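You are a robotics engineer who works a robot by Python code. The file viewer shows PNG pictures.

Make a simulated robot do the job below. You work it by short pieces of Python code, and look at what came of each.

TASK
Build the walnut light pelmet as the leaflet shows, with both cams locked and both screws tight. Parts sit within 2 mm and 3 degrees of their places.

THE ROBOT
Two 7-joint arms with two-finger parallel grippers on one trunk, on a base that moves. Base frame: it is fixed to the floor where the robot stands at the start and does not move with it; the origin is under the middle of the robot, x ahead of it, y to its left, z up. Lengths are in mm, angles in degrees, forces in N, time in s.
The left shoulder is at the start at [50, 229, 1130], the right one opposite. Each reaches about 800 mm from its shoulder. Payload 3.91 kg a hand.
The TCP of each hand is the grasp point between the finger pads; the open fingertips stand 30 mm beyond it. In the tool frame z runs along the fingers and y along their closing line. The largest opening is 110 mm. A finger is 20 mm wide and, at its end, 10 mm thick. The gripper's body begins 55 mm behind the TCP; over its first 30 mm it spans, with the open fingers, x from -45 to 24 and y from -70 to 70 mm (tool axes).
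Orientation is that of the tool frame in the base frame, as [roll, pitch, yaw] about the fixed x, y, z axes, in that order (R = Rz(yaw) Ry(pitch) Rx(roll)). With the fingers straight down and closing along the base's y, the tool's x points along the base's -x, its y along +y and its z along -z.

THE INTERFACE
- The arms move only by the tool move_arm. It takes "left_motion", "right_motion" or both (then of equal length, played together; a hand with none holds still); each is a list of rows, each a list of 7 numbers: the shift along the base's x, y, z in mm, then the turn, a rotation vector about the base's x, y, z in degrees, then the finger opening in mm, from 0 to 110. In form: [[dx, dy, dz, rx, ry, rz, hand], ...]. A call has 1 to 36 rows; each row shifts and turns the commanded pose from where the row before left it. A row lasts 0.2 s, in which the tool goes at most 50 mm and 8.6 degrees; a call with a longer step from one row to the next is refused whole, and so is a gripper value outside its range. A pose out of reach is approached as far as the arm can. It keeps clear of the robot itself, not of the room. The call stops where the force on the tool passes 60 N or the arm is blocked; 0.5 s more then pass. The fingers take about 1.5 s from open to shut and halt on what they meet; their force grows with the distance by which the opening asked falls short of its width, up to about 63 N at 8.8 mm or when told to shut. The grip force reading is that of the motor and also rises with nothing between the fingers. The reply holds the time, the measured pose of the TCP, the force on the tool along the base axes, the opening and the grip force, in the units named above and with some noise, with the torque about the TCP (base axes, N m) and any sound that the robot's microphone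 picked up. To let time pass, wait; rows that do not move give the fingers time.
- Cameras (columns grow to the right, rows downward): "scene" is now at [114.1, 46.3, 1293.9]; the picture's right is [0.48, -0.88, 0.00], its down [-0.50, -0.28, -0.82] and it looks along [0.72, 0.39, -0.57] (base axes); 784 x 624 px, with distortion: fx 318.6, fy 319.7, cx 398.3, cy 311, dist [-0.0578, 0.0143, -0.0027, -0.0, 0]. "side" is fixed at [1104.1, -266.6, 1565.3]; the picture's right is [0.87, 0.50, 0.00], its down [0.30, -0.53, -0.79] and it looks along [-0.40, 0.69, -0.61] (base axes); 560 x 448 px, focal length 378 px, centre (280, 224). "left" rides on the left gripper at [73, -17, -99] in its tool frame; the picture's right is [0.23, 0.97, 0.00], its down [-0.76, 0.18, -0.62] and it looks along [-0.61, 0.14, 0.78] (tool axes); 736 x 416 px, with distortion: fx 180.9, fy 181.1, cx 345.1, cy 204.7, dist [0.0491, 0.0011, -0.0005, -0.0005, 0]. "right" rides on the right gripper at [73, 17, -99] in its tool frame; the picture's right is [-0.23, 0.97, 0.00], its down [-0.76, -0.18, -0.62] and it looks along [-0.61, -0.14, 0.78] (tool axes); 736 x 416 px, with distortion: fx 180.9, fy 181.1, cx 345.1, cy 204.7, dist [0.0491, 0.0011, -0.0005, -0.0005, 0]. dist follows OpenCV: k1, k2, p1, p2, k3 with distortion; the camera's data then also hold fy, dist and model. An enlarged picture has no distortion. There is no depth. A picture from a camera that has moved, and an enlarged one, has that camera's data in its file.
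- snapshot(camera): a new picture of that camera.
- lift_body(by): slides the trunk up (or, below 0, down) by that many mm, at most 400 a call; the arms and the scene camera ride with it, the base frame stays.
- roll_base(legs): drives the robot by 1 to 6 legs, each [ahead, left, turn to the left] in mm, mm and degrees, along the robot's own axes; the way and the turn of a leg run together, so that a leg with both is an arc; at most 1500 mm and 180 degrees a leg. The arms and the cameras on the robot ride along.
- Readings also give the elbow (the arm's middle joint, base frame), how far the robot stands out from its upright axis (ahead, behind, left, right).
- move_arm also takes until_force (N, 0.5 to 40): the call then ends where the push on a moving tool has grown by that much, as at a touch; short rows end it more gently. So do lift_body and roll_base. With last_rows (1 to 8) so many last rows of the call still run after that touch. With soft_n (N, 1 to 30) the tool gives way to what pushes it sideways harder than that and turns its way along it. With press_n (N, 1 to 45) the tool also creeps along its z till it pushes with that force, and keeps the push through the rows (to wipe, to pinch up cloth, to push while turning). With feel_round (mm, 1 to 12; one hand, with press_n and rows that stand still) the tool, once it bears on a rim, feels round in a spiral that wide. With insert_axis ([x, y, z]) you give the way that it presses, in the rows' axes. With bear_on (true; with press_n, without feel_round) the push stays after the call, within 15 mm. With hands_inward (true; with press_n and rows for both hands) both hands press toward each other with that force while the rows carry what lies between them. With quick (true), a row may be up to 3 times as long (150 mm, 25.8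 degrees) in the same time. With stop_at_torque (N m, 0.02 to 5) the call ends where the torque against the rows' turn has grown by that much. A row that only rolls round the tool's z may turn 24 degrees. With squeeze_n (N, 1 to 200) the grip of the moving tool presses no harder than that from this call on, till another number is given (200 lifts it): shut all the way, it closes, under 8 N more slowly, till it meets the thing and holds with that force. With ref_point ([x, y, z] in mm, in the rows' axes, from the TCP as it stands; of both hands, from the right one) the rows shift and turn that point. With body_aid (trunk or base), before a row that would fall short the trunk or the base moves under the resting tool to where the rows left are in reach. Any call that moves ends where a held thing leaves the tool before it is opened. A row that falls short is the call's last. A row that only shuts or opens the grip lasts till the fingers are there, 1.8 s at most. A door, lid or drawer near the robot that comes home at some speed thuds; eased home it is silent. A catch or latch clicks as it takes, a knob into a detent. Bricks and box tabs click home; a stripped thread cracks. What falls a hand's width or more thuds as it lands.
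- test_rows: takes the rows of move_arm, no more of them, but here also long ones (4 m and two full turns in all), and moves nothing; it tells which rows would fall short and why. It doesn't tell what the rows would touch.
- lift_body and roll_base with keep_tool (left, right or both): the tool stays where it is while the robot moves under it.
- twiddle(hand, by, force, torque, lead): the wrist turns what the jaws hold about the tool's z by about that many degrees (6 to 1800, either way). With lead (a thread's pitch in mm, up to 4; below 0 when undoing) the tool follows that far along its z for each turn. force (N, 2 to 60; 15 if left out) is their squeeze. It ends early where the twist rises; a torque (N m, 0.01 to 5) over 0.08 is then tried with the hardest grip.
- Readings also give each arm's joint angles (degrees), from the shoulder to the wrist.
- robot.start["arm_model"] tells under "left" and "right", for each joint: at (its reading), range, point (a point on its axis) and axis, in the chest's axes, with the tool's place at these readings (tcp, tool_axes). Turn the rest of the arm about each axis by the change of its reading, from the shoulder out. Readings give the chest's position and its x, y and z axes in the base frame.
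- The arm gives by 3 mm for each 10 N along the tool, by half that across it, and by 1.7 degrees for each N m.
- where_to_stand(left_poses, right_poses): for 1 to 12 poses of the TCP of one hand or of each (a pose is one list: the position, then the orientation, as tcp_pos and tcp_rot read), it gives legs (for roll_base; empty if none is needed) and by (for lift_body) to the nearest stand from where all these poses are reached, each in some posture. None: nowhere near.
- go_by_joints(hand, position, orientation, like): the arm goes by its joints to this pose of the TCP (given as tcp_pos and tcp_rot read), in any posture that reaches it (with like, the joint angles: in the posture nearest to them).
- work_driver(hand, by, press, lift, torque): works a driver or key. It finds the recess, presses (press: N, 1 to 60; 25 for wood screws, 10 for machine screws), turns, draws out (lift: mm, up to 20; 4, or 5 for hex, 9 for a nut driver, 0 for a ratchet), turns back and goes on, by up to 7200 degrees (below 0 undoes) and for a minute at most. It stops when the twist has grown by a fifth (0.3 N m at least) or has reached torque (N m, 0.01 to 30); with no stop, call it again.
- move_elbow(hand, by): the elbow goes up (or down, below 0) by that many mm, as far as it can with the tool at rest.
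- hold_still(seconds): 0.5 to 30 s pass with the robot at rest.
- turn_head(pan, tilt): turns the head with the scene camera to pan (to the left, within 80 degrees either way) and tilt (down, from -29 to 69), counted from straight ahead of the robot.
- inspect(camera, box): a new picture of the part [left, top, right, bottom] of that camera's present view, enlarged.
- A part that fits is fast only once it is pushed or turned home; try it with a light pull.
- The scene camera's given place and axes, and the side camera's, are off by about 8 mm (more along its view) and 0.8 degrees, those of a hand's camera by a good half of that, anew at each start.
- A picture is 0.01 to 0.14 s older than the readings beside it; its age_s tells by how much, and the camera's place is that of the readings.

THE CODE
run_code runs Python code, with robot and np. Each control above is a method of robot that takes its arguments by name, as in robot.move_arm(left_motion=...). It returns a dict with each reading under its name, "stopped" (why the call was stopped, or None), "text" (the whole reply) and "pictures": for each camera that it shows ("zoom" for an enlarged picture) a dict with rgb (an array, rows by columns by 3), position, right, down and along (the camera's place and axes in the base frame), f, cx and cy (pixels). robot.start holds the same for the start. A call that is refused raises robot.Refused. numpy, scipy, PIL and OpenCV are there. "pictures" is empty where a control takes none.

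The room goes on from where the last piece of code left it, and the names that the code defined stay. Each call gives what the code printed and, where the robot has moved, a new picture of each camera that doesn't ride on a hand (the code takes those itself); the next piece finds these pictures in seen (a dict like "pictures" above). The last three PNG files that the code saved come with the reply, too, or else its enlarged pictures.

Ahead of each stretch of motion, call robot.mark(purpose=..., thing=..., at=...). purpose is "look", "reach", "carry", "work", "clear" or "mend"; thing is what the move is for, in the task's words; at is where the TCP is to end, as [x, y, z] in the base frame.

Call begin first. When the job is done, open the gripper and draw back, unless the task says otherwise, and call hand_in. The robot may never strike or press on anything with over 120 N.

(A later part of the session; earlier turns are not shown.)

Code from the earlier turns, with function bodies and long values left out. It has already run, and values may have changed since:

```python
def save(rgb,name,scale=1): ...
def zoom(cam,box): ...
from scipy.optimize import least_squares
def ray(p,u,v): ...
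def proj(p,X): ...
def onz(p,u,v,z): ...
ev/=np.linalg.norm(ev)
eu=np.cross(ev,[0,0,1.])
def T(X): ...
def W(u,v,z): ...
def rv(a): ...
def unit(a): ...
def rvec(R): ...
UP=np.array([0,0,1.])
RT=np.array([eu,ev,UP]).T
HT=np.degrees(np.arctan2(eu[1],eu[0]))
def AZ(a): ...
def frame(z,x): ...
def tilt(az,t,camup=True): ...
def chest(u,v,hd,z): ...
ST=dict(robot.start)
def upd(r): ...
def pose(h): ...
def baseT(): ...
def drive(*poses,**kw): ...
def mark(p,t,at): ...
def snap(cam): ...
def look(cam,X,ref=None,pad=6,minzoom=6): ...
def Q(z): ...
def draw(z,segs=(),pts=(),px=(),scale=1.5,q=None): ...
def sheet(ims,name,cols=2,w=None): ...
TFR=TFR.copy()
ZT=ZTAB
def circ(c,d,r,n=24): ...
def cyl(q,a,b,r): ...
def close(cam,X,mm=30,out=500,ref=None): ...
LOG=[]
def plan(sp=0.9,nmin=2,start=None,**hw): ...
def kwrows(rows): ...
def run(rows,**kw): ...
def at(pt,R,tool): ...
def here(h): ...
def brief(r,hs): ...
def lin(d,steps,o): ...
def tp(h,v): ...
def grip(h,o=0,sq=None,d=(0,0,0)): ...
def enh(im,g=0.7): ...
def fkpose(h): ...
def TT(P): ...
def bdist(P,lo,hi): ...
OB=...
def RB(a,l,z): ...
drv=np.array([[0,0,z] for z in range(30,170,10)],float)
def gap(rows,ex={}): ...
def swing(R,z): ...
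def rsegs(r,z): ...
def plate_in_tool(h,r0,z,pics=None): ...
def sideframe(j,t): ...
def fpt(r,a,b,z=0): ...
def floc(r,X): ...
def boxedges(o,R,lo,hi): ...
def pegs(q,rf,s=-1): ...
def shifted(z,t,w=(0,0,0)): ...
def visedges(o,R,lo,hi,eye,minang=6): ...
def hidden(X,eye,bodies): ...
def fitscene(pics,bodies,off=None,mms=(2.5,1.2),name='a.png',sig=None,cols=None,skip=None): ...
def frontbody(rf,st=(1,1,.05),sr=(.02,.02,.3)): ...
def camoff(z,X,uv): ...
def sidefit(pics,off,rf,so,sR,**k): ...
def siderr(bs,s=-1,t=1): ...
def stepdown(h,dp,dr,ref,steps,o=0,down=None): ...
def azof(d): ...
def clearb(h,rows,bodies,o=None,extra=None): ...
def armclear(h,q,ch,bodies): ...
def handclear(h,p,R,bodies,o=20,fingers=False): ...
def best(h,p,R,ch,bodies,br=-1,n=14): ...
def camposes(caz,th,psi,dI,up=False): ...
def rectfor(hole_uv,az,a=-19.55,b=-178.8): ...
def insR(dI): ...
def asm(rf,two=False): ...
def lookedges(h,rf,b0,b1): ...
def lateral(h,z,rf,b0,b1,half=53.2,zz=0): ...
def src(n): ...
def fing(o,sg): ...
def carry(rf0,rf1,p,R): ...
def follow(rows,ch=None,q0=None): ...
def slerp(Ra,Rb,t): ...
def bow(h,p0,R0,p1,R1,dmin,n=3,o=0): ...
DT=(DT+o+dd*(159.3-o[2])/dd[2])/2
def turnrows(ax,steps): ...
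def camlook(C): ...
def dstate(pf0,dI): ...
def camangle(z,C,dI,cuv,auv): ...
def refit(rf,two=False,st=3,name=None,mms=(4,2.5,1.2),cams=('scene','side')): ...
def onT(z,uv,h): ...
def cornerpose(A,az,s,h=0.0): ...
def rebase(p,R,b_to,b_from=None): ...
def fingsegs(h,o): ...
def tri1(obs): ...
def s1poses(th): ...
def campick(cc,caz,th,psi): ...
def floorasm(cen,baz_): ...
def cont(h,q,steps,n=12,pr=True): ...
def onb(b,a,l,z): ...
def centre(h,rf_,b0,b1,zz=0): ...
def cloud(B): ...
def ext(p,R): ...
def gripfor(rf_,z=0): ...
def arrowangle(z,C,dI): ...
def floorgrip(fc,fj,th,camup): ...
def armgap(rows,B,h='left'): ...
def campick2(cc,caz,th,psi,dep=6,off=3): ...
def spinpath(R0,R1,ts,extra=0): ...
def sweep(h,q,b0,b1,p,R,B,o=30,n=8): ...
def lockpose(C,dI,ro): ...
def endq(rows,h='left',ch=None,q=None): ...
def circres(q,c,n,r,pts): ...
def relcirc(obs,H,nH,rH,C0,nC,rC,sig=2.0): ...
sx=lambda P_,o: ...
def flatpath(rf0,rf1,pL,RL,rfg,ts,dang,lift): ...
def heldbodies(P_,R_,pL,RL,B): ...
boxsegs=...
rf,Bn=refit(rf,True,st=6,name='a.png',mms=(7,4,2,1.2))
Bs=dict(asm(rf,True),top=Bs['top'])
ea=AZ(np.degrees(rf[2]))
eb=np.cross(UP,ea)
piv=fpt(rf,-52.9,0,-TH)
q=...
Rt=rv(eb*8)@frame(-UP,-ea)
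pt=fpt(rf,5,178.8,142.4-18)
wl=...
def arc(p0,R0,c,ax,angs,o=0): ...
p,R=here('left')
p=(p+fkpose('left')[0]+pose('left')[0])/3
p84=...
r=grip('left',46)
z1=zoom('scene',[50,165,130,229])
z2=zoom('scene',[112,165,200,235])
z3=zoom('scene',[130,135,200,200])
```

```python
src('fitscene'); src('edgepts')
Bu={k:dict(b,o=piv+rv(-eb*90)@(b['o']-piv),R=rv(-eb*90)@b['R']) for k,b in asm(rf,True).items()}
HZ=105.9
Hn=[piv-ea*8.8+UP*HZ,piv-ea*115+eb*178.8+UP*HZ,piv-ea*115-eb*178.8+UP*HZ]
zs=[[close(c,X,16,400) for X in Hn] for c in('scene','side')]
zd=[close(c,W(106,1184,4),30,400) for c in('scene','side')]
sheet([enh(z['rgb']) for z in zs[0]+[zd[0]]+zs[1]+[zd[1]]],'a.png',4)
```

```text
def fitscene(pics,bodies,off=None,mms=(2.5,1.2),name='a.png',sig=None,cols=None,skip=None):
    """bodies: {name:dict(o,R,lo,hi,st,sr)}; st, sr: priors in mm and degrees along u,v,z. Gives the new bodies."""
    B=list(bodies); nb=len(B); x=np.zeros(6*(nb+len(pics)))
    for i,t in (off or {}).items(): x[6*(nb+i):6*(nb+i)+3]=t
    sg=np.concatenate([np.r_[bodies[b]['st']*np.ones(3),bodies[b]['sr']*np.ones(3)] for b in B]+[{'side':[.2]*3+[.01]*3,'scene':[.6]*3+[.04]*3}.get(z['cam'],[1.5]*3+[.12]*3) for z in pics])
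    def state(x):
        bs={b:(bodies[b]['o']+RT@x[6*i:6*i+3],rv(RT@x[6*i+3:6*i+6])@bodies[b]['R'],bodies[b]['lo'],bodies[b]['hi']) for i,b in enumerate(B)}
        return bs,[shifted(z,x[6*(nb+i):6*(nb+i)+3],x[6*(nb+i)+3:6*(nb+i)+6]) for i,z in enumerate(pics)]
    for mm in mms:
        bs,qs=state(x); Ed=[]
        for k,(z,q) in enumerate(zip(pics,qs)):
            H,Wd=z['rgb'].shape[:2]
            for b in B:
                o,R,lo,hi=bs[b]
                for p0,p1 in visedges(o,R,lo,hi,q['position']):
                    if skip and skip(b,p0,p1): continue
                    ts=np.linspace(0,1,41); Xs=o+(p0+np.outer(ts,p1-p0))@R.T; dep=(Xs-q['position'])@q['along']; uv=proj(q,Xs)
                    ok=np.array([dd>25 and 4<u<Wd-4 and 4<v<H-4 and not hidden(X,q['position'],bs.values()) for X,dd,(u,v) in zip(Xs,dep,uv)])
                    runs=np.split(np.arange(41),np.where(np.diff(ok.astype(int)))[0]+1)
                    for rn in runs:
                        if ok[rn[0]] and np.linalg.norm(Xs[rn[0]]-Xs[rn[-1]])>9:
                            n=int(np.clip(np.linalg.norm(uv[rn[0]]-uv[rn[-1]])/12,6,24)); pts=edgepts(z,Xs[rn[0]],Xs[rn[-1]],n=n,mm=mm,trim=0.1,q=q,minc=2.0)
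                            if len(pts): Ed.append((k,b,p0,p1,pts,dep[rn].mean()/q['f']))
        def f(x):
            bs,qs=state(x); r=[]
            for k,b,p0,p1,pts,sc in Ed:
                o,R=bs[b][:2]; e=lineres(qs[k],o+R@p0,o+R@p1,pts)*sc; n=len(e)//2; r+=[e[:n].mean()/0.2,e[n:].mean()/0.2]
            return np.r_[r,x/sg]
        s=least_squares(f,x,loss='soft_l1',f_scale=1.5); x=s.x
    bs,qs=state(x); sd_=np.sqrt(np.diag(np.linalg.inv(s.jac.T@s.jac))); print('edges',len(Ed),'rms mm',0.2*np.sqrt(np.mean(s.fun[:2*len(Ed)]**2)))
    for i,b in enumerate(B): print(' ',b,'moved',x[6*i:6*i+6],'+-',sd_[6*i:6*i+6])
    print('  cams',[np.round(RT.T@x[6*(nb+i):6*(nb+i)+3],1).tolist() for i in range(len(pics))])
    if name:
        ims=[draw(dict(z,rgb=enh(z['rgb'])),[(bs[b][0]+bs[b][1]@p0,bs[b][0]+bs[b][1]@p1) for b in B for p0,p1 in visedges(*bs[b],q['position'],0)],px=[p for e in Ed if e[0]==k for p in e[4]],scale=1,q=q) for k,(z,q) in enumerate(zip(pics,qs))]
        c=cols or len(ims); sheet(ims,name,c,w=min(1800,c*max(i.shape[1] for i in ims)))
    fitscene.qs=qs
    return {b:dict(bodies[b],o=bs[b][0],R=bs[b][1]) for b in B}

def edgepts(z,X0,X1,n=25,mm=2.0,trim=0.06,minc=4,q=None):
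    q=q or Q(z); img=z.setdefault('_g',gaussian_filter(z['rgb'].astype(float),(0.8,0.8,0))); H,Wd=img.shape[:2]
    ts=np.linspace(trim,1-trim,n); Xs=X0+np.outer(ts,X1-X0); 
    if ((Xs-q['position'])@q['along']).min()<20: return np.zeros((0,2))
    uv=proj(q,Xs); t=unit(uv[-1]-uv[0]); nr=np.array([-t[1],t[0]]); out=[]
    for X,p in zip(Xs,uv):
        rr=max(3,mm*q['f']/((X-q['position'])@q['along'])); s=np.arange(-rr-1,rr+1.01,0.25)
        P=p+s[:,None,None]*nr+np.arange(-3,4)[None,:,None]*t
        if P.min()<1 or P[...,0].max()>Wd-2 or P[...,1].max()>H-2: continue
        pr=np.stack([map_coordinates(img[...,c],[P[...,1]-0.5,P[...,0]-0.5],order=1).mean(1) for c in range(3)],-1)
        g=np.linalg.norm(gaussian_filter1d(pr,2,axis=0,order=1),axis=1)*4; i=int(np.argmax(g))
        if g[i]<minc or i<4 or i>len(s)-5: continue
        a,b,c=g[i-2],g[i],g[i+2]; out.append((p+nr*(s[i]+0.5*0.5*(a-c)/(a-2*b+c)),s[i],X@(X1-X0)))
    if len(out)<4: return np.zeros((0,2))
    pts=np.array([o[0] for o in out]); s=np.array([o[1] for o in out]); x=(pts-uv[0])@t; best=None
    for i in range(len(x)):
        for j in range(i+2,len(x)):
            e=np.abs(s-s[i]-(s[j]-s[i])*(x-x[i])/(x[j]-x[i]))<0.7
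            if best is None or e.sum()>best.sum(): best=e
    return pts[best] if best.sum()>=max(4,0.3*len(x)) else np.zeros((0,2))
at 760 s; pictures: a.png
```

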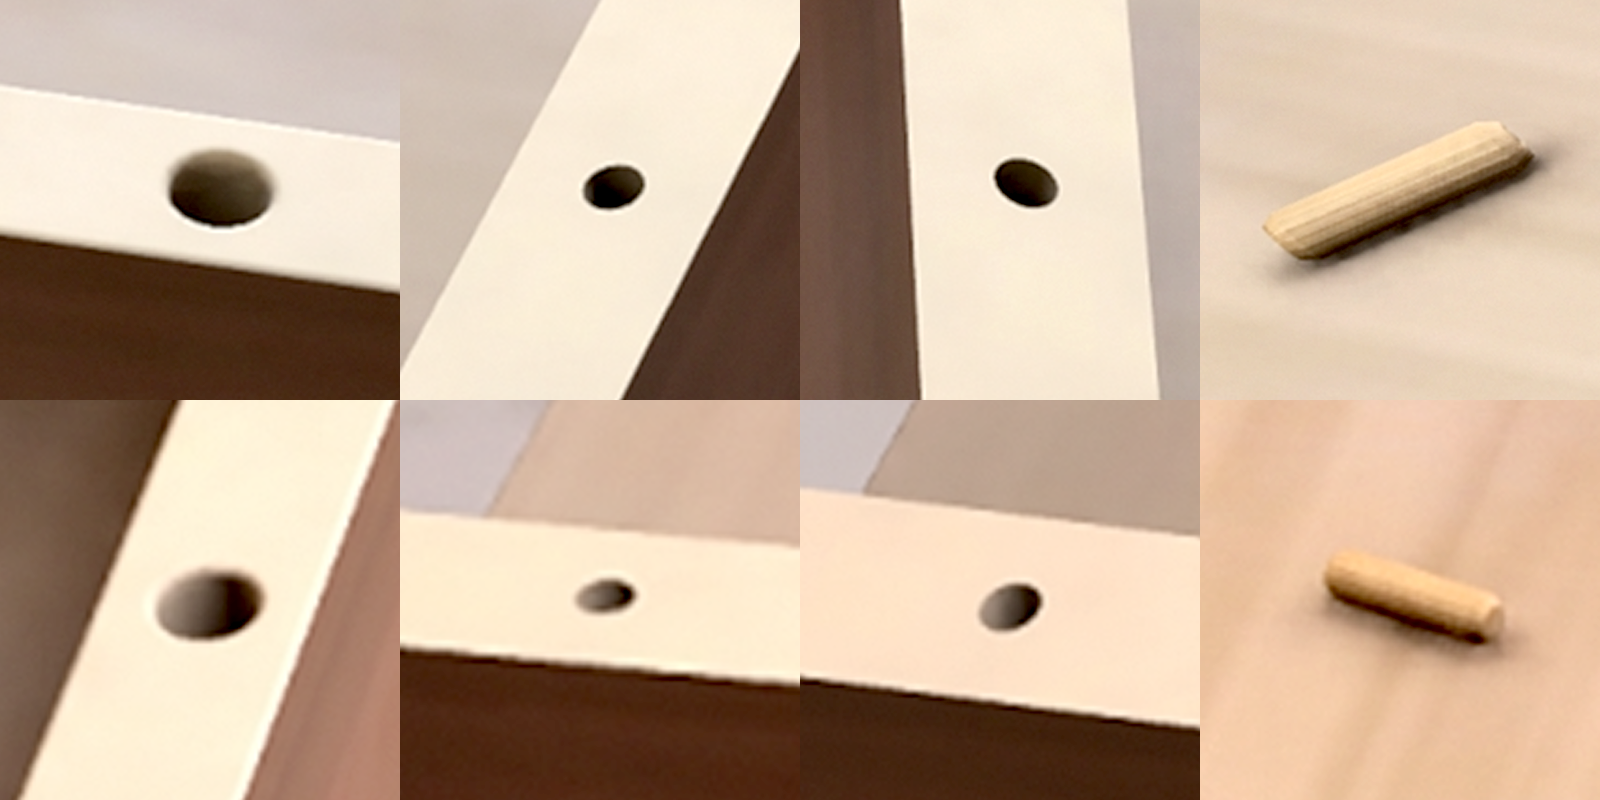

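```python
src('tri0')
hp=[[(221,188),(214,187),(226,182)],[(210,205),(205,195),(210,207)]]
Hs=[tri1([(zs[0][i],*hp[0][i]),(zs[1][i],*hp[1][i])]) if False else None for i in range(3)]
def tri2(obs):
    A=np.zeros((3,3)); b=np.zeros(3); L=[]
    for z,uv in obs:
        o,d=ray(Q(z),*uv); d=unit(d); M=np.eye(3)-np.outer(d,d); A+=M; b+=M@o; L.append((o,M))
    X=np.linalg.solve(A,b); return X,[round(float(np.linalg.norm(M@(X-o))),2) for o,M in L]
Hs=[]
for i in range(3):
    X,e=tri2([(zs[0][i],hp[0][i]),(zs[1][i],hp[1][i])]); Hs.append(X); print(T(X),e,'on plane',T(onT(zs[0][i],hp[0][i],HZ)),T(onT(zs[1][i],hp[1][i],HZ)))
for k in Bu: Bu[k]['st']=np.array([3,3,.3]); Bu[k]['sr']=np.array([.3,.3,1])
pics=[look(c,cloud(Bu)) for c in('scene','side')]
Bu=fitscene(pics,Bu,mms=(3,1.5,1.0))
f=Bu['front']; print(T(f['o']),RT.T@f['R'])
for X in Hs: print('hole in front frame',f['R'].T@(X-f['o']))
for k in('side','side2'): print(k,f['R'].T@(Bu[k]['o']-f['o']),rvec(f['R'].T@Bu[k]['R']@sideframe(-np.array([0,0,1.]),np.array([1.,0,0])).T))
dA=[onT(zd[0],(84,240),4),onT(zd[1],(140,172),4)]; dB=[onT(zd[0],(312,145),4),onT(zd[1],(294,223),4)]
print([T(x) for x in dA],[T(x) for x in dB],np.linalg.norm(dA[0]-dB[0]),np.linalg.norm(dA[1]-dB[1]),azof(dB[0]-dA[0]),azof(dB[1]-dA[1]))
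print(Bs['top'],T(Bs['top']['o']))
```

```text
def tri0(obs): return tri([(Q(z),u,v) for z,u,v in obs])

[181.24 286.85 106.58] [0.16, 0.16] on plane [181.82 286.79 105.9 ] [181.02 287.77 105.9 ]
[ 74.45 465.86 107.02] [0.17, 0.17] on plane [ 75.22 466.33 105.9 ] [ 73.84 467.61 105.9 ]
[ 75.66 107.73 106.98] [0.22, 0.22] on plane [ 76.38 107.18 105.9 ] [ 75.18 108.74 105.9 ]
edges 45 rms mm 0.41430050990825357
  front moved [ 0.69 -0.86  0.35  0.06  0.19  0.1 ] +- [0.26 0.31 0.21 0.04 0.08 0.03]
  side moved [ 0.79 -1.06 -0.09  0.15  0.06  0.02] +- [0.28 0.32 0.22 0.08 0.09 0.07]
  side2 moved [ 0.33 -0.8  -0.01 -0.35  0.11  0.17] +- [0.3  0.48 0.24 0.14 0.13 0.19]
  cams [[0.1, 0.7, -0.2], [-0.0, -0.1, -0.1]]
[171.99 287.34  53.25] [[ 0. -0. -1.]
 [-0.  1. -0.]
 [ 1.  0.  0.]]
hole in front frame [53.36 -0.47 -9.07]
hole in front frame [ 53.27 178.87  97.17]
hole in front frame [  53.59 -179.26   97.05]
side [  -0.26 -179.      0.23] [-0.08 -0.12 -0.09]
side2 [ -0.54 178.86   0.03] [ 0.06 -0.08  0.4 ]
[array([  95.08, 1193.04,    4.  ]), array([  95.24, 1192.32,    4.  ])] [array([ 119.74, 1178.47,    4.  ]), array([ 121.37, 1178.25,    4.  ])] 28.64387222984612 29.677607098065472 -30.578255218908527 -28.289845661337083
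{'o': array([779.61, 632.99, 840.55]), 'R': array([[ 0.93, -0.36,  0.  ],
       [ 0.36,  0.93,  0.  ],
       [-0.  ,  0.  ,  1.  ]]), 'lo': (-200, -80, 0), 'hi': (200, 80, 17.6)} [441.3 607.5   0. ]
at 760 s; pictures: a.png
```

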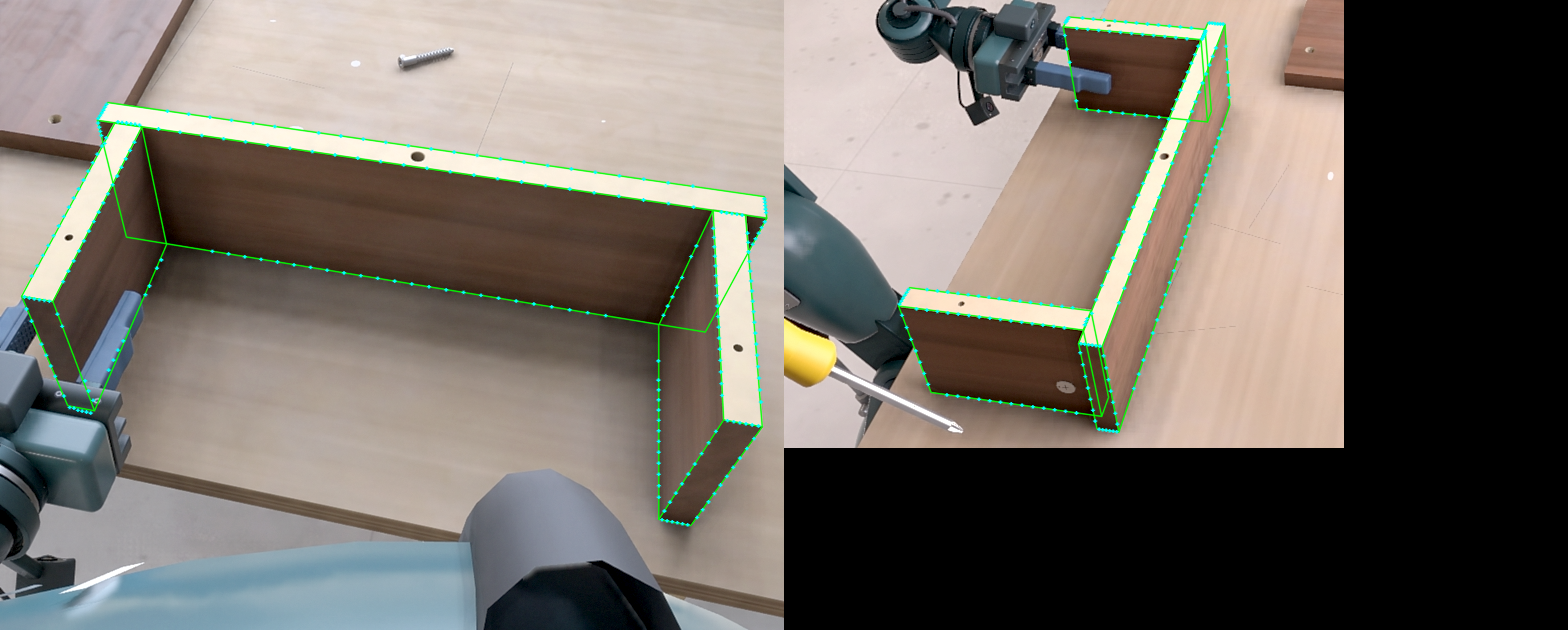

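```python
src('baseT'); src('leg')
seenb=set()
for l in LOG:
    x,y,h=l['robot x, y, heading']; t_=T(np.array([x,y,ZT])); key=(int(round(t_[0]/10)*10),int(round(t_[1]/10)*10),int(round(h-HT)),int(round(l['chest position'][2]/20)*20))
    if key not in seenb: seenb.add(key); print(key,l['stands out'],end='; ')
z=zoom('side',[0,170,200,448]); save(z['rgb'],'a.png',2); zside=z
zl=snap('left'); zr=snap('right'); sheet([zl['rgb'],zr['rgb']],'b.png',2)
```

```text
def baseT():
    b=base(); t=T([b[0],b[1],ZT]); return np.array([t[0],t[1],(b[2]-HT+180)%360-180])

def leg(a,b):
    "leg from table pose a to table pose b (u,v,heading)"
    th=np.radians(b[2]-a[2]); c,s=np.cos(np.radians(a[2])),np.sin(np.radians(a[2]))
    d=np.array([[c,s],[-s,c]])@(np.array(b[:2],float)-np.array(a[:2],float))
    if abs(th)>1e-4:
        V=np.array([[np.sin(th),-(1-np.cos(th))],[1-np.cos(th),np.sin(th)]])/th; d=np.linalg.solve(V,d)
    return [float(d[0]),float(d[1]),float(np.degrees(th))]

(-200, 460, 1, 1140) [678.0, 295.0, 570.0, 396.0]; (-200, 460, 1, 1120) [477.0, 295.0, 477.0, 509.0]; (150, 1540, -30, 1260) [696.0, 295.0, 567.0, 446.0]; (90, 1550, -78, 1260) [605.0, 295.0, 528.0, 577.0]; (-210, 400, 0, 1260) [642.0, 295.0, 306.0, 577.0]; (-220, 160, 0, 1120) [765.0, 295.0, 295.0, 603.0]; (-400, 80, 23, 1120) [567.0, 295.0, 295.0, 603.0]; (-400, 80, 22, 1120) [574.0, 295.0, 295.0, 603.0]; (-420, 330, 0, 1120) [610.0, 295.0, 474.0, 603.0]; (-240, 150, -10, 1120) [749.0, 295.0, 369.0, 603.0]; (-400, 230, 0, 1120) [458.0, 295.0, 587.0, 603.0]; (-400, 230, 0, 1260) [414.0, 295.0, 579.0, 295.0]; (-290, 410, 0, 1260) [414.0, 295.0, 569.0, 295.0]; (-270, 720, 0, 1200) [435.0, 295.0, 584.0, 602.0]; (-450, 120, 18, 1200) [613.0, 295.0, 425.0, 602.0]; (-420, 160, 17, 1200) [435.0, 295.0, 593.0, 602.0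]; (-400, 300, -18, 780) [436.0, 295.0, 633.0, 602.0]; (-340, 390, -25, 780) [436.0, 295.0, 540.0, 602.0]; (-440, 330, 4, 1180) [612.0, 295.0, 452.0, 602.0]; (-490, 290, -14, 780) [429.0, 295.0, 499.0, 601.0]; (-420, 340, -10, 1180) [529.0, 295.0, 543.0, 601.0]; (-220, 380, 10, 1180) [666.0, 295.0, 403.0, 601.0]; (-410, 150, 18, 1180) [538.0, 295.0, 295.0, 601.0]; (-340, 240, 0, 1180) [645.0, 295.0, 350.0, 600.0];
at 760 s; pictures: a.png, b.png
```

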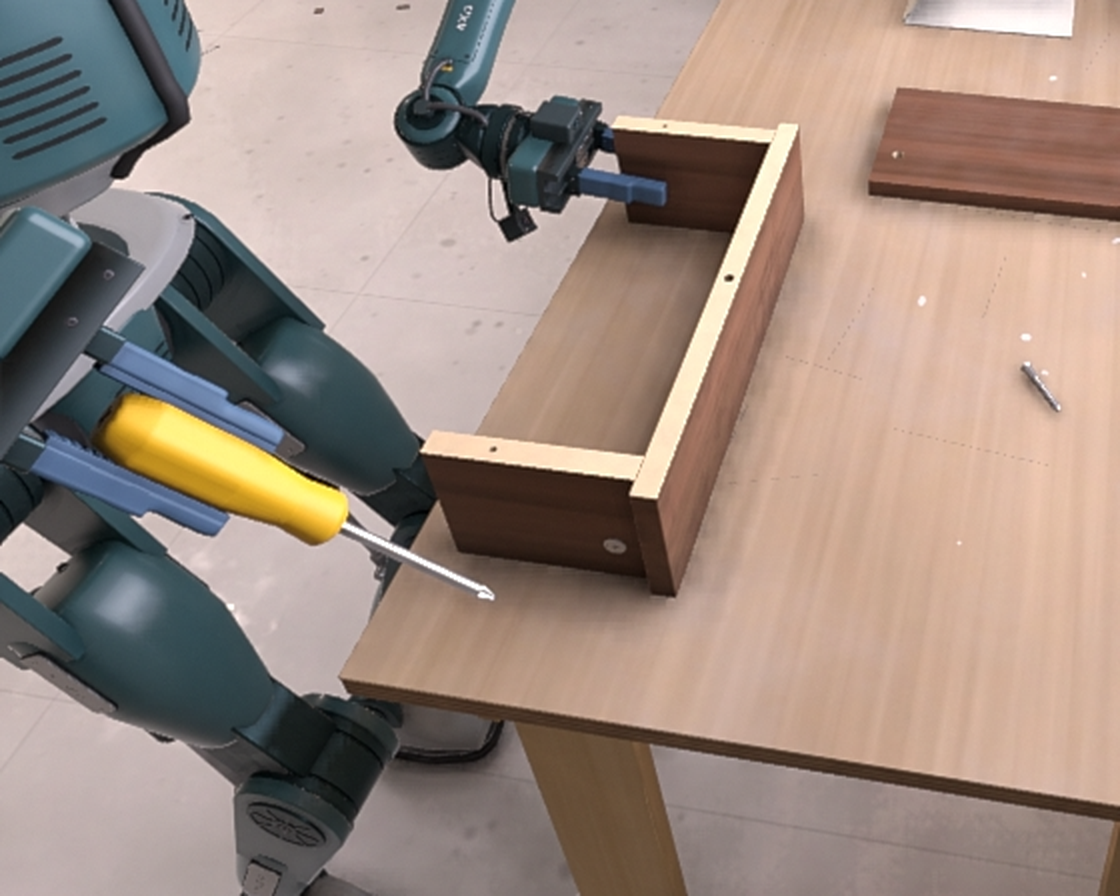

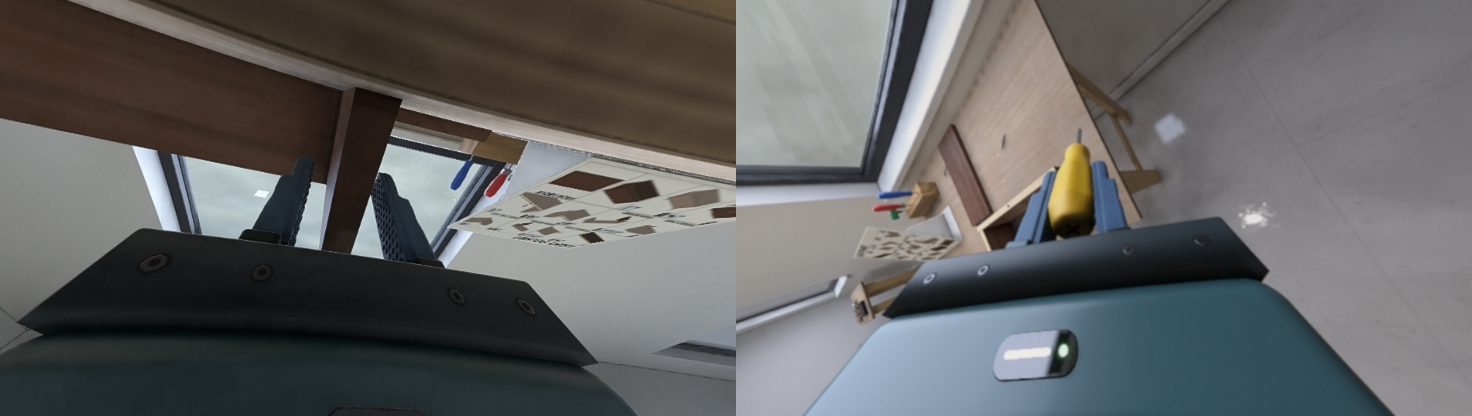

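```python
bb=baseT(); q=Q(zside)
def sym(l,r):
    f=lambda x:np.r_[proj(q,RB(x[0],x[1],x[2]))-np.array(l)/2,proj(q,RB(x[0],-x[1],x[2]))-np.array(r)/2]
    s=least_squares(f,[100,150,-100.]); return s.x,np.round(s.fun,1)
print('fork outer',sym((325,328),(82,655))); print('fork inner',sym((278,400),(168,552))); print('thigh low',sym((385,470),(235,715)))
print('thigh mid front',sym((375,385),(215,600)))
for nm,uv,lat in[('waist front',(195,222),0),('chest low front',(188,120),0),('knee r',(350,770),-165),('hip r',(15,505),-165),('hip l',(215,275),140)]:
    s=least_squares(lambda x:proj(q,RB(x[0],lat,x[1]))-np.array(uv)/2,[100,0.]); print(nm,s.x)
```

```text
Traceback (most recent call last):
  File "code253", line 1, in <module>
    bb=baseT(); q=Q(zside)
                  ~^^^^^^^
  File "code16", line 8, in Q
    def Q(z): return corr(z['cam'],z)
                          ~^^^^^^^
KeyError: 'cam'
at 760 s; pictures: none, as the robot has not moved
```

```python
zside['cam']='side'; bb=baseT(); q=Q(zside)
def sym(l,r):
    f=lambda x:np.r_[proj(q,RB(x[0],x[1],x[2]))-np.array(l)/2,proj(q,RB(x[0],-x[1],x[2]))-np.array(r)/2]
    s=least_squares(f,[100,150,-100.]); return s.x,np.round(s.fun,1)
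print('fork outer',sym((325,328),(82,655))); print('fork inner',sym((278,400),(168,552))); print('thigh low',sym((385,470),(235,715)))
print('thigh mid front',sym((375,385),(215,600)))
for nm,uv,lat in[('waist front',(195,222),0),('chest low front',(188,120),0),('knee r',(350,770),-165),('hip r',(15,505),-165),('hip l',(215,275),140)]:
    s=least_squares(lambda x:proj(q,RB(x[0],lat,x[1]))-np.array(uv)/2,[100,0.]); print(nm,s.x)
```

```text
fork outer (array([  41.63,  178.87, -148.36]), array([ 0.3,  0.2, -0.2, -0.2]))
fork inner (array([  48.44,   83.59, -148.45]), array([ 0.5,  0.3, -0.4, -0.3]))
thigh low (array([  84.26,  134.81, -306.72]), array([ 0.1,  0.1, -0.1, -0.1]))
thigh mid front (array([ 119.59,  120.56, -149.55]), array([-2.8, -1.9,  2.3,  1.6]))
waist front [135.09 151.46]
chest low front [166.66 245.55]
knee r [ 209.91 -304.33]
hip r [58.29 22.2 ]
hip l [-16.21 -49.02]
at 760 s; pictures: none, as the robot has not moved
```

```python
Bs=dict(Bu,top=Bs['top'])
Bs['leaf']=dict(o=TFR,R=RT,lo=(225,846,0),hi=(300,1268,150)); Bs['leaf2']=dict(o=TFR,R=RT,lo=(295,846,0),hi=(382,1268,274)); Bs['leaf3']=dict(o=TFR,R=RT,lo=(380,846,0),hi=(414,1268,120))
for k in('rack','T','red','blue','sill'): Bs['x'+k]=dict(o=TFR,R=RT,lo=OB[k][0],hi=OB[k][1])
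bR=(-225,1050,38); zR=1275; b0=baseT(); dz=zR-ST['chest position'][2]; print(ST['trunk travel left (down, up)'],dz)
A3=(dA[0]+dA[1])/2; az3=-29.4
pk,Rk=cornerpose(A3,az3,5.5)
YH=W(527.6,986.1,70); Ry=frame(-UP,AZ(-29)); py=at(YH,Ry,DT)
chR=chest(*bR,zR)
print('pick',best('left',pk,Rk,chR,Bs))
for dzz in(40,-67): print('rack',dzz,best('right',py+UP*dzz,Ry,chR,Bs,br=0),round(handclear('right',py+UP*dzz,Ry,Bs,42,True)))
pl,Rl=here('left'); pr,Rr=here('right'); print(T(pr),T(pr+Rr@DT))
preL=rebase(pk+UP*165,Rk,bR); print('preL',T(preL[0]),RT.T@preL[1][:,2])
cont('left',ST['left_joint angles'],[((*b0,zR),pl+UP*dz,Rl),((*b0,zR),*preL),((*bR,zR),pk+UP*165,Rk),((*bR,zR),pk,Rk)])
Rw=swing(Ry,tilt(20,25)[:,2]); pw=at(W(400,930,345),Rw,DT); preR=rebase(pw,Rw,bR); print('preR',T(preR[0]),spinpath(Rr,preR[1],[(0,0)])[1])
q=cont('right',ST['right_joint angles'],[((*b0,zR),pr+UP*dz,Rr),((*b0,zR),*preR),((*bR,zR),pw,Rw),((*bR,zR),at(W(480,975,220),Ry,DT),Ry),((*bR,zR),py+UP*40,Ry),((*bR,zR),py-UP*67,Ry)])
print(armclear('right',q,chR,Bs))
```

```text
[-396.0, 107.0] 98.90000000000009
pick m38 arm123 [43, 25, -93, 105, 23, -40, 28] el[-239, 1470, 222]
rack 40 m27 arm133 [97, 8, 100, 44, 78, 88, 16] el[233, 1036, 467] 46
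rack -67 m38 arm60 [88, 49, -108, 41, -76, 76, 58] el[263, 862, 419] 13
[ 65.35 -75.43 324.47] [163.98 -49.1  202.3 ]
preL [  0.46 161.81 193.28] [ 0.27 -0.65 -0.71]
   [  95.   19. -117.  125.   32.  -39.   70.] e0.0 el [ 12. 553. 451.]
   [  95.   19. -117.  125.   32.  -39.   70.] e0.0 el [-144. 1512.  451.]
   [  68.   17. -122.  105.    7.  -33.   71.] e0.0 el [-156. 1491.  313.]
preR [  18.77 -220.92  489.82] 37.422411738856354
   [ 128.   86.  -82.  110.   91. -113.  -92.] e0.0 el [-256. -298.  461.]
   [ 128.   86.  -82.  110.   91. -113.  -92.] e0.0 el [169. 676. 461.]
   [ 109.   58.  -95.   60.   93. -105. -111.] e0.0 el [246. 805. 492.]
   [  96.   51.  -97.   44.   94.  -91. -120.] e0.0 el [261. 849. 453.]
   [  84.   49.  -97.   41.   96.  -79. -122.] e0.0 el [262. 859. 407.]
55.10910739274908
at 760 s; pictures: none, as the robot has not moved
```

```python
mark('clear','second end piece',pl+UP*dz)
r=upd(robot.lift_body(by=float(dz))); brief(r,['left','right'])
Rw=swing(Ry,tilt(20,35)[:,2]); pw=at(W(410,930,335),Rw,DT); preR=rebase(pw,Rw,bR)
pl,Rl=here('left'); pr,Rr=here('right')
rows=plan(left=[(pl*0.8+preL[0]*0.2+UP*35,slerp(Rl,preL[1],0.15),40),(preL[0],preL[1],24)],right=[(preR[0],preR[1],0)])
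clearb('left',rows,Bs); gap(rows,{'right':drv}); print(robot.test_rows(**kwrows(rows))['text'])
```

```text
left T [ 48.17 468.27 153.79] read-cam [-2.69 -1.21  0.06] F [0.8  0.12 0.1 ] M [-0.01 -0.02  0.02] open 45.3 grip 0.0 q [55.6, 59.8, -119.8, 130.2, -51.0, -87.4, 116.9]
  right T [ 65.22 -74.2  421.45] read-cam [0.03 0.21 0.2 ] F [-0.09  0.04 -0.9 ] M [0.01 0.01 0.  ] open 26.5 grip 63.3 q [116.0, 86.9, -86.3, 131.0, 89.9, -76.6, -108.3]
  t 761.8 stopped None chest z 1274.3 ['stops so far: 3']
s38 s50 s72 s89 s99 s110 s124 f137 s123 s105 s90 s79 s72 s70
gap [502, 495, 482, 470, 462, 455, 448, 440, 431, 422, 413, 405, 401, 399]
every row is in reach
at 762 s; pictures: scene, side
```

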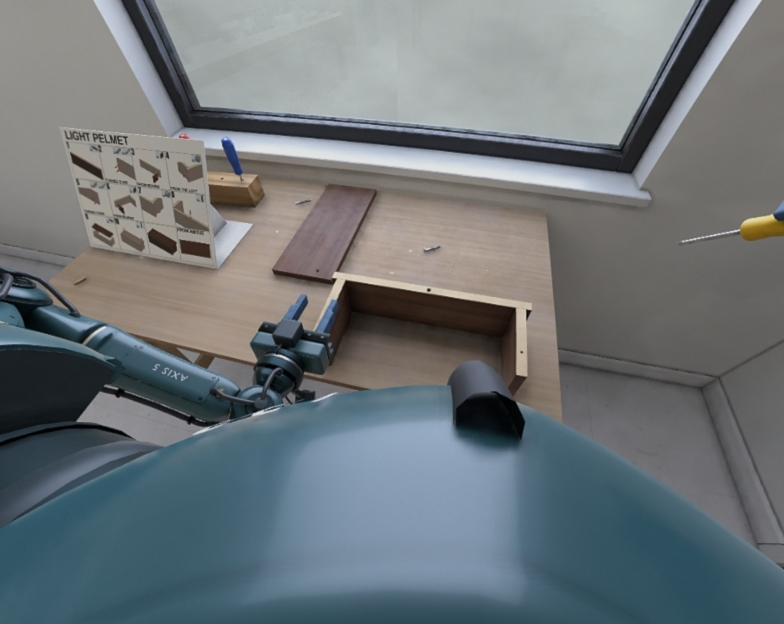

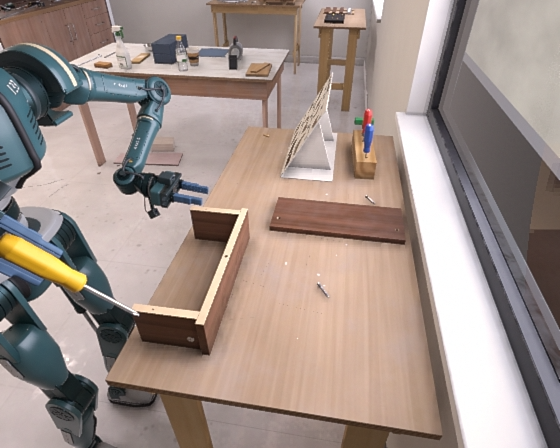

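```python
mark('reach','long dowel',pk)
r=run(rows)
if not r['stopped']:
    mark('carry','cross screwdriver',py-UP*67)
    r=drive((-320,820,24),bR)
    print(T(here('right')[0]),T(tp('right',DT)),T(here('left')[0]))
    zs=[close('right',YH,60,600),close('left',A3+AZ(az3)*15,40,600),close('side',A3+AZ(az3)*15,40,600)]
    sheet([enh(draw(z,segs=circ(YH,UP,5)+cyl(Q(z),A3,A3+AZ(az3)*29.5,4),scale=1)) for z in zs],'a.png',3)
```

```text
left T [ -0.84 160.62 194.37] read-cam [-0.51 -0.89  0.59] F [-0.33 -0.3   0.8 ] M [-0.01 -0.06  0.  ] open 24.2 grip 0.1 q [93.1, 19.7, -115.3, 126.0, 32.8, -40.9, 67.9]
  right T [   3.38 -219.53  467.44] read-cam [ 0.33 -0.38  0.11] F [-0.72 -0.47 -1.2 ] M [0.05 0.01 0.02] open 26.5 grip 62.9 q [119.8, 96.2, -75.2, 122.4, 86.9, -103.8, -91.1]
  t 765.9 stopped None chest z 1273.8 ["left joints allow a turn about the tool's z of: [330.0, -180.0]", "right joints allow a turn about the tool's z of: [260.0, -80.0]", 'stops so far: 3']
drive [[137. 569.  24.]
 [200. 149.  14.]] -> [-230.24 1051.65   38.23] None
[322.75 899.01 466.99] [407.06 930.37 335.63] [  83.68 1194.06  194.26]
at 773 s; pictures: scene, side, a.png
```

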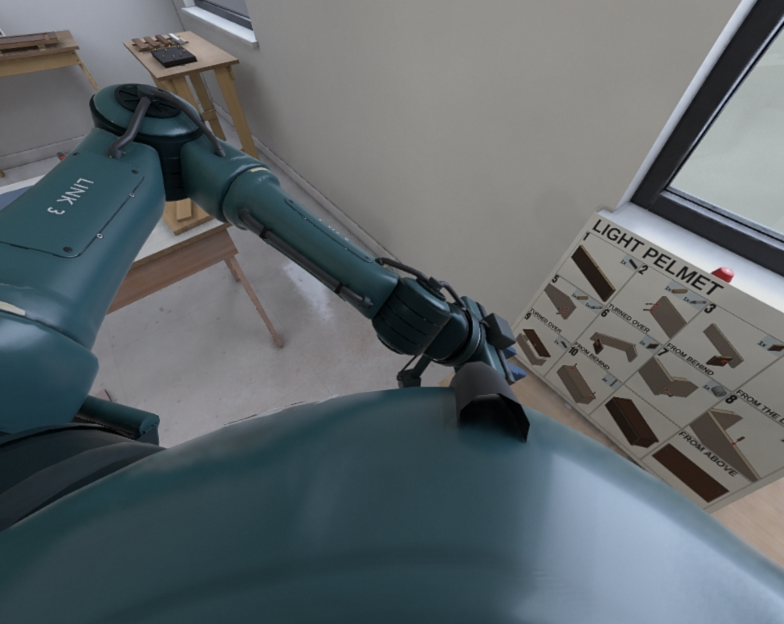

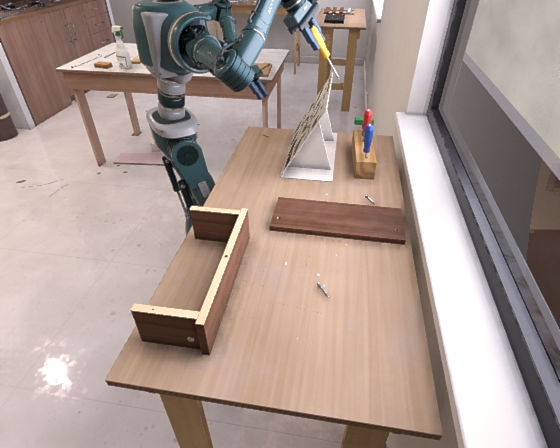

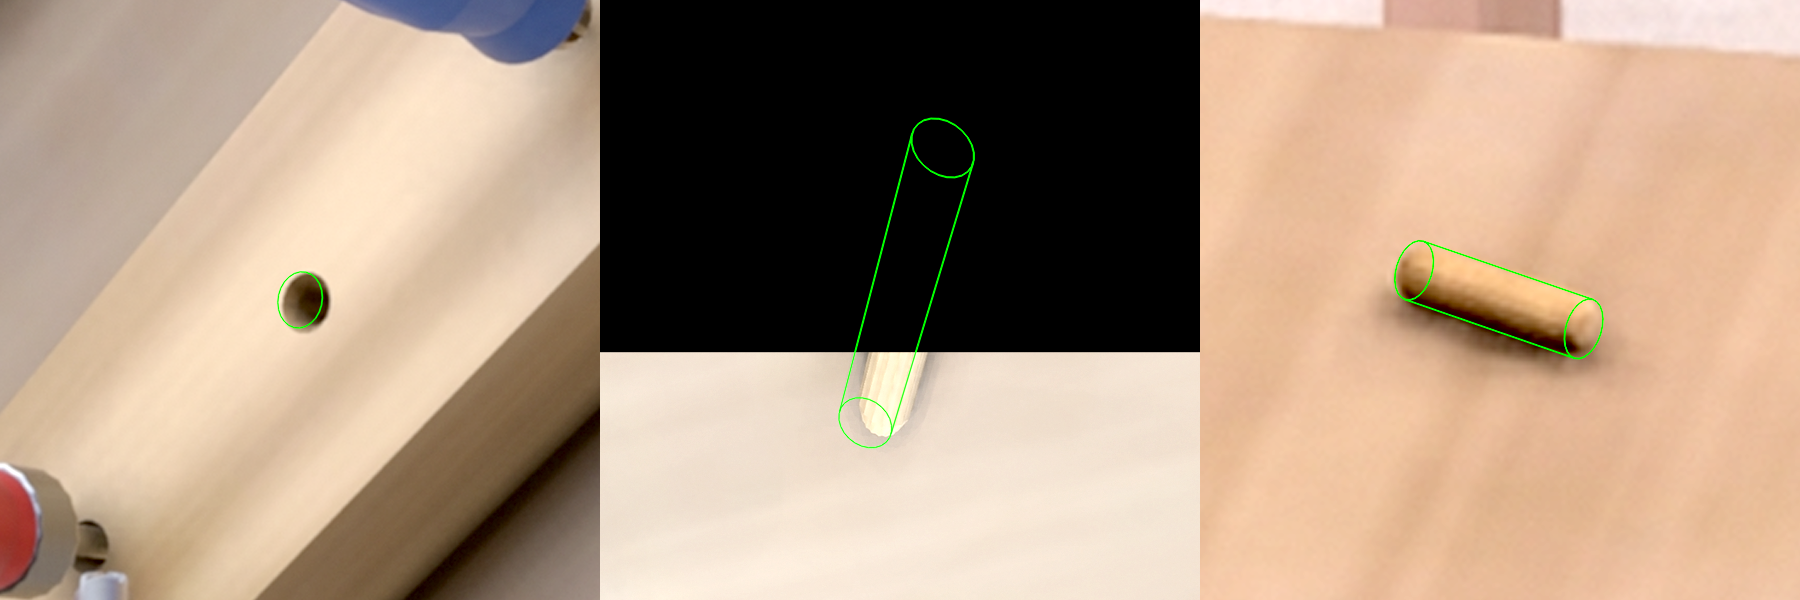

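```python
rows=plan(sp=0.8,right=[(at(W(470,965,250),slerp(here('right')[1],Ry,0.65),DT),slerp(here('right')[1],Ry,0.65),0),(at(W(500,986,160),Ry,DT),Ry,0),(py+UP*40,Ry,0),(py+UP*12,Ry,0)],left=[(pk+UP*60,Rk,22),(pk+UP*14,Rk,22)])
clearb('right',rows,Bs,o=27,extra=drv); armgap(rows,Bs,'right'); clearb('left',rows,Bs); 
t=robot.test_rows(**kwrows({'right':np.vstack([rows['right'],lin(-UP,[40,39],0)]),'left':np.vstack([rows['left'],lin(-UP,[7,7],22)])}))['text']; print(t)
if t.startswith('every'):
    r=run(rows)
    tip=tp('right',DT)
    zs=[close('right',YH+UP*6,30,600),close('left',A3+AZ(az3)*10+UP*5,30,600),close('side',A3+AZ(az3)*10+UP*5,30,600)]
    sheet([enh(draw(z,segs=circ(YH,UP,5)+cyl(Q(z),A3,A3+AZ(az3)*29.5,4)+fingsegs('left',22),pts=[tip],scale=1)) for z in zs],'a.png',3)
```

```text
l64 l58 l58 l65 l74 x62 x50 x49 x51 x49 x32 x16 x11
arm [228, 220, 207, 195, 183, 171, 158, 146, 133, 122, 111, 103, 101]
l109 l107 l105 l104 l104 t95 t80 t65 t50 t36 t23 t16 t14
every row is in reach
  right T [528.18 984.95 240.91] read-cam [ 0.21 -0.46  0.15] F [-0.53 -1.08 -1.2 ] M [-0.01 -0.01  0.  ] open 26.5 grip 63.0 q [89.6, 51.3, -90.1, 43.8, 90.1, -89.6, -120.4]
  left T [  88.22 1196.77   41.41] read-cam [ 0.44 -0.3   0.35] F [0.  0.  0.7] M [ 0.01 -0.01  0.  ] open 22.2 grip 0.0 q [68.4, 18.0, -119.5, 106.9, 10.3, -34.1, 66.9]
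  t 776.5 stopped None chest z 1277.1 ["left joints allow a turn about the tool's z of: [290.0, -190.0]", "right joints allow a turn about the tool's z of: [290.0, -50.0]", 'stops so far: 3']
at 777 s; pictures: scene, side, a.png
```

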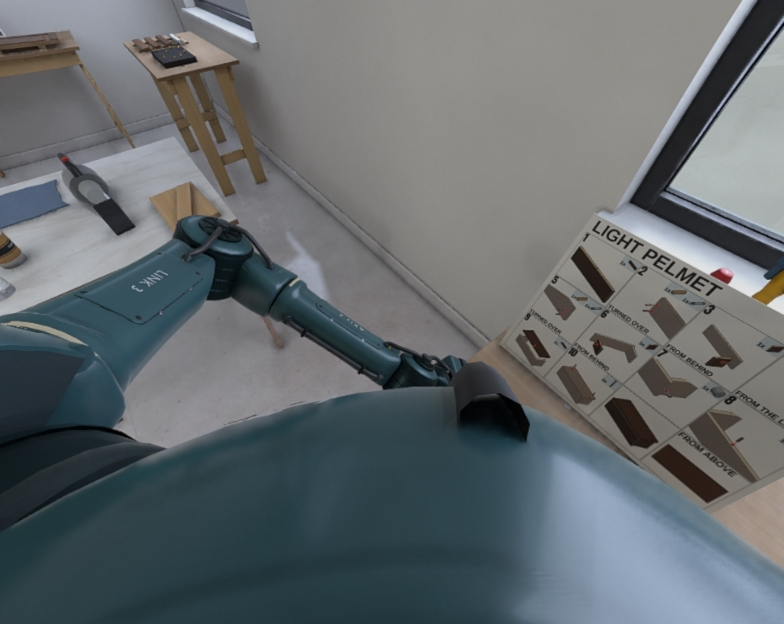

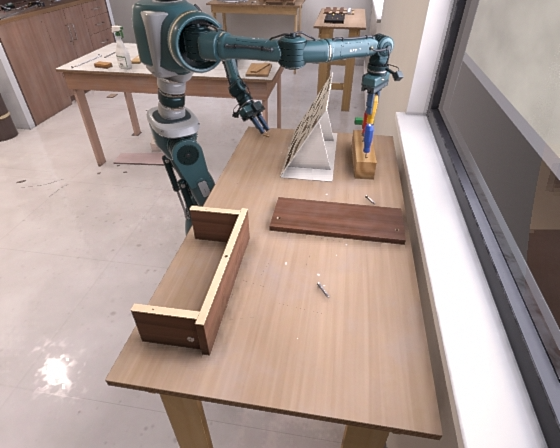

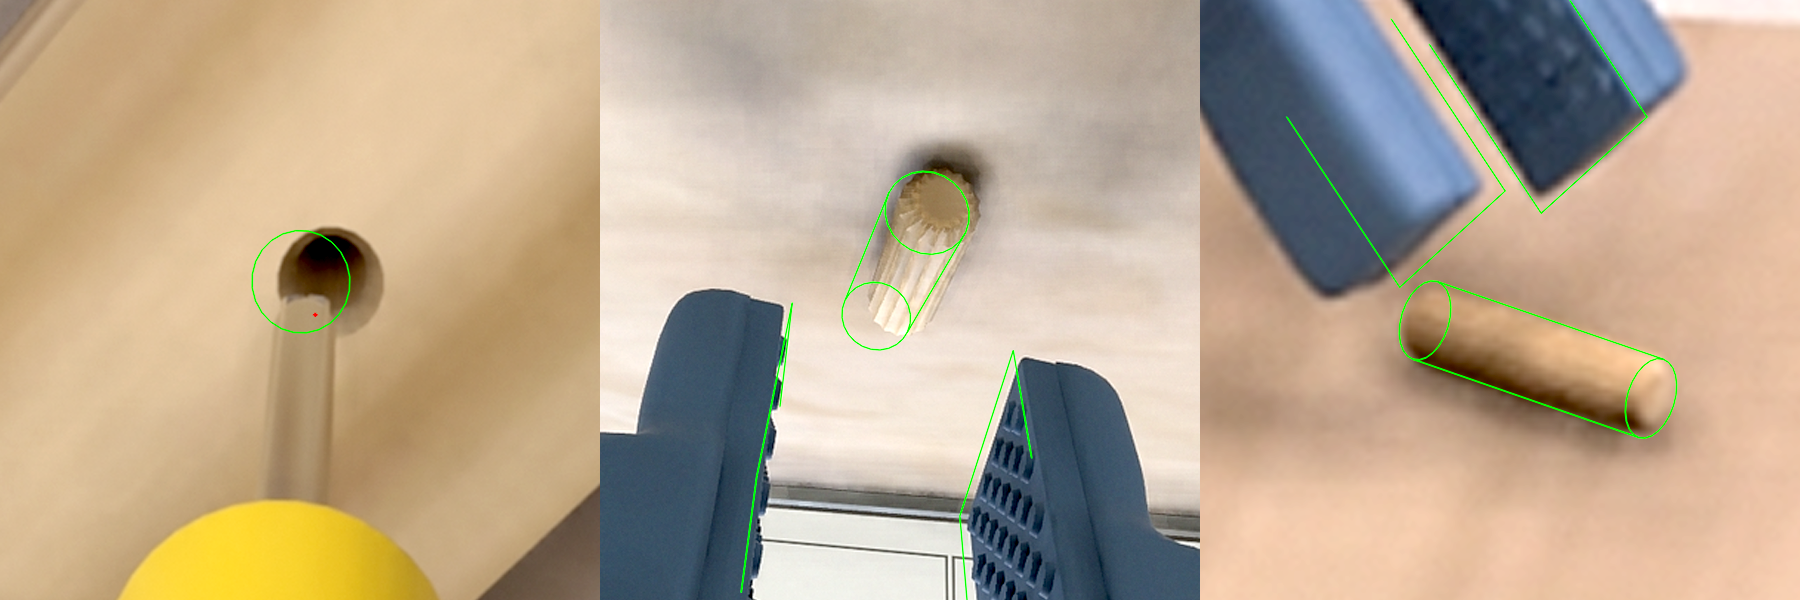

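```python
hX=onT(zs[0],(331,281),70); tX=onz(Q(zs[0]),306,312,tip[2]); d=hX-tX; print(RT.T@d,T(hX),T(tX))
dl=onT(zs[1],(340,207),4)-onT(zs[1],(327,212),4); print(RT.T@dl)
mark('carry','cross screwdriver',py-UP*67)
r=run(stepdown('right',d,np.zeros(3),tip,[3,4,5,5]+[5]*13+[2,2]),until_force=4)
z=snap('side'); zz_=[close('side',W(527,986,130),110,600),close('right',W(527,986,100),90,600)]; sheet([z['rgb'] for z in zz_],'a.png',2)
```

```text
[ -1.87  -1.51 -11.71] [525.65 983.74  70.  ] [527.52 985.25  81.71]
[-0.98  1.58  0.  ]
  right T [526.1  984.11 164.34] read-cam [-0.68 -0.08 -0.89] F [-1.11 -0.11  1.4 ] M [0.05 0.09 0.02] open 26.4 grip 63.2 q [80.0, 50.0, -88.2, 41.5, 90.3, -81.4, -121.5]
  t 780.7 stopped stopped in row 18 (right hand): the force on the tool changed by as much as was asked; the commanded pose now lies on the row's line, as far along as the tool got chest z 1277.0 ["right joints allow a turn about the tool's z of: [290.0, -50.0]", 'stops so far: 3', "stopped in row 18 (right hand): the force on the tool changed by as much as was asked; the commanded pose now lies on the row's line, as far along as the tool got"]
at 781 s; pictures: scene, side, a.png
```

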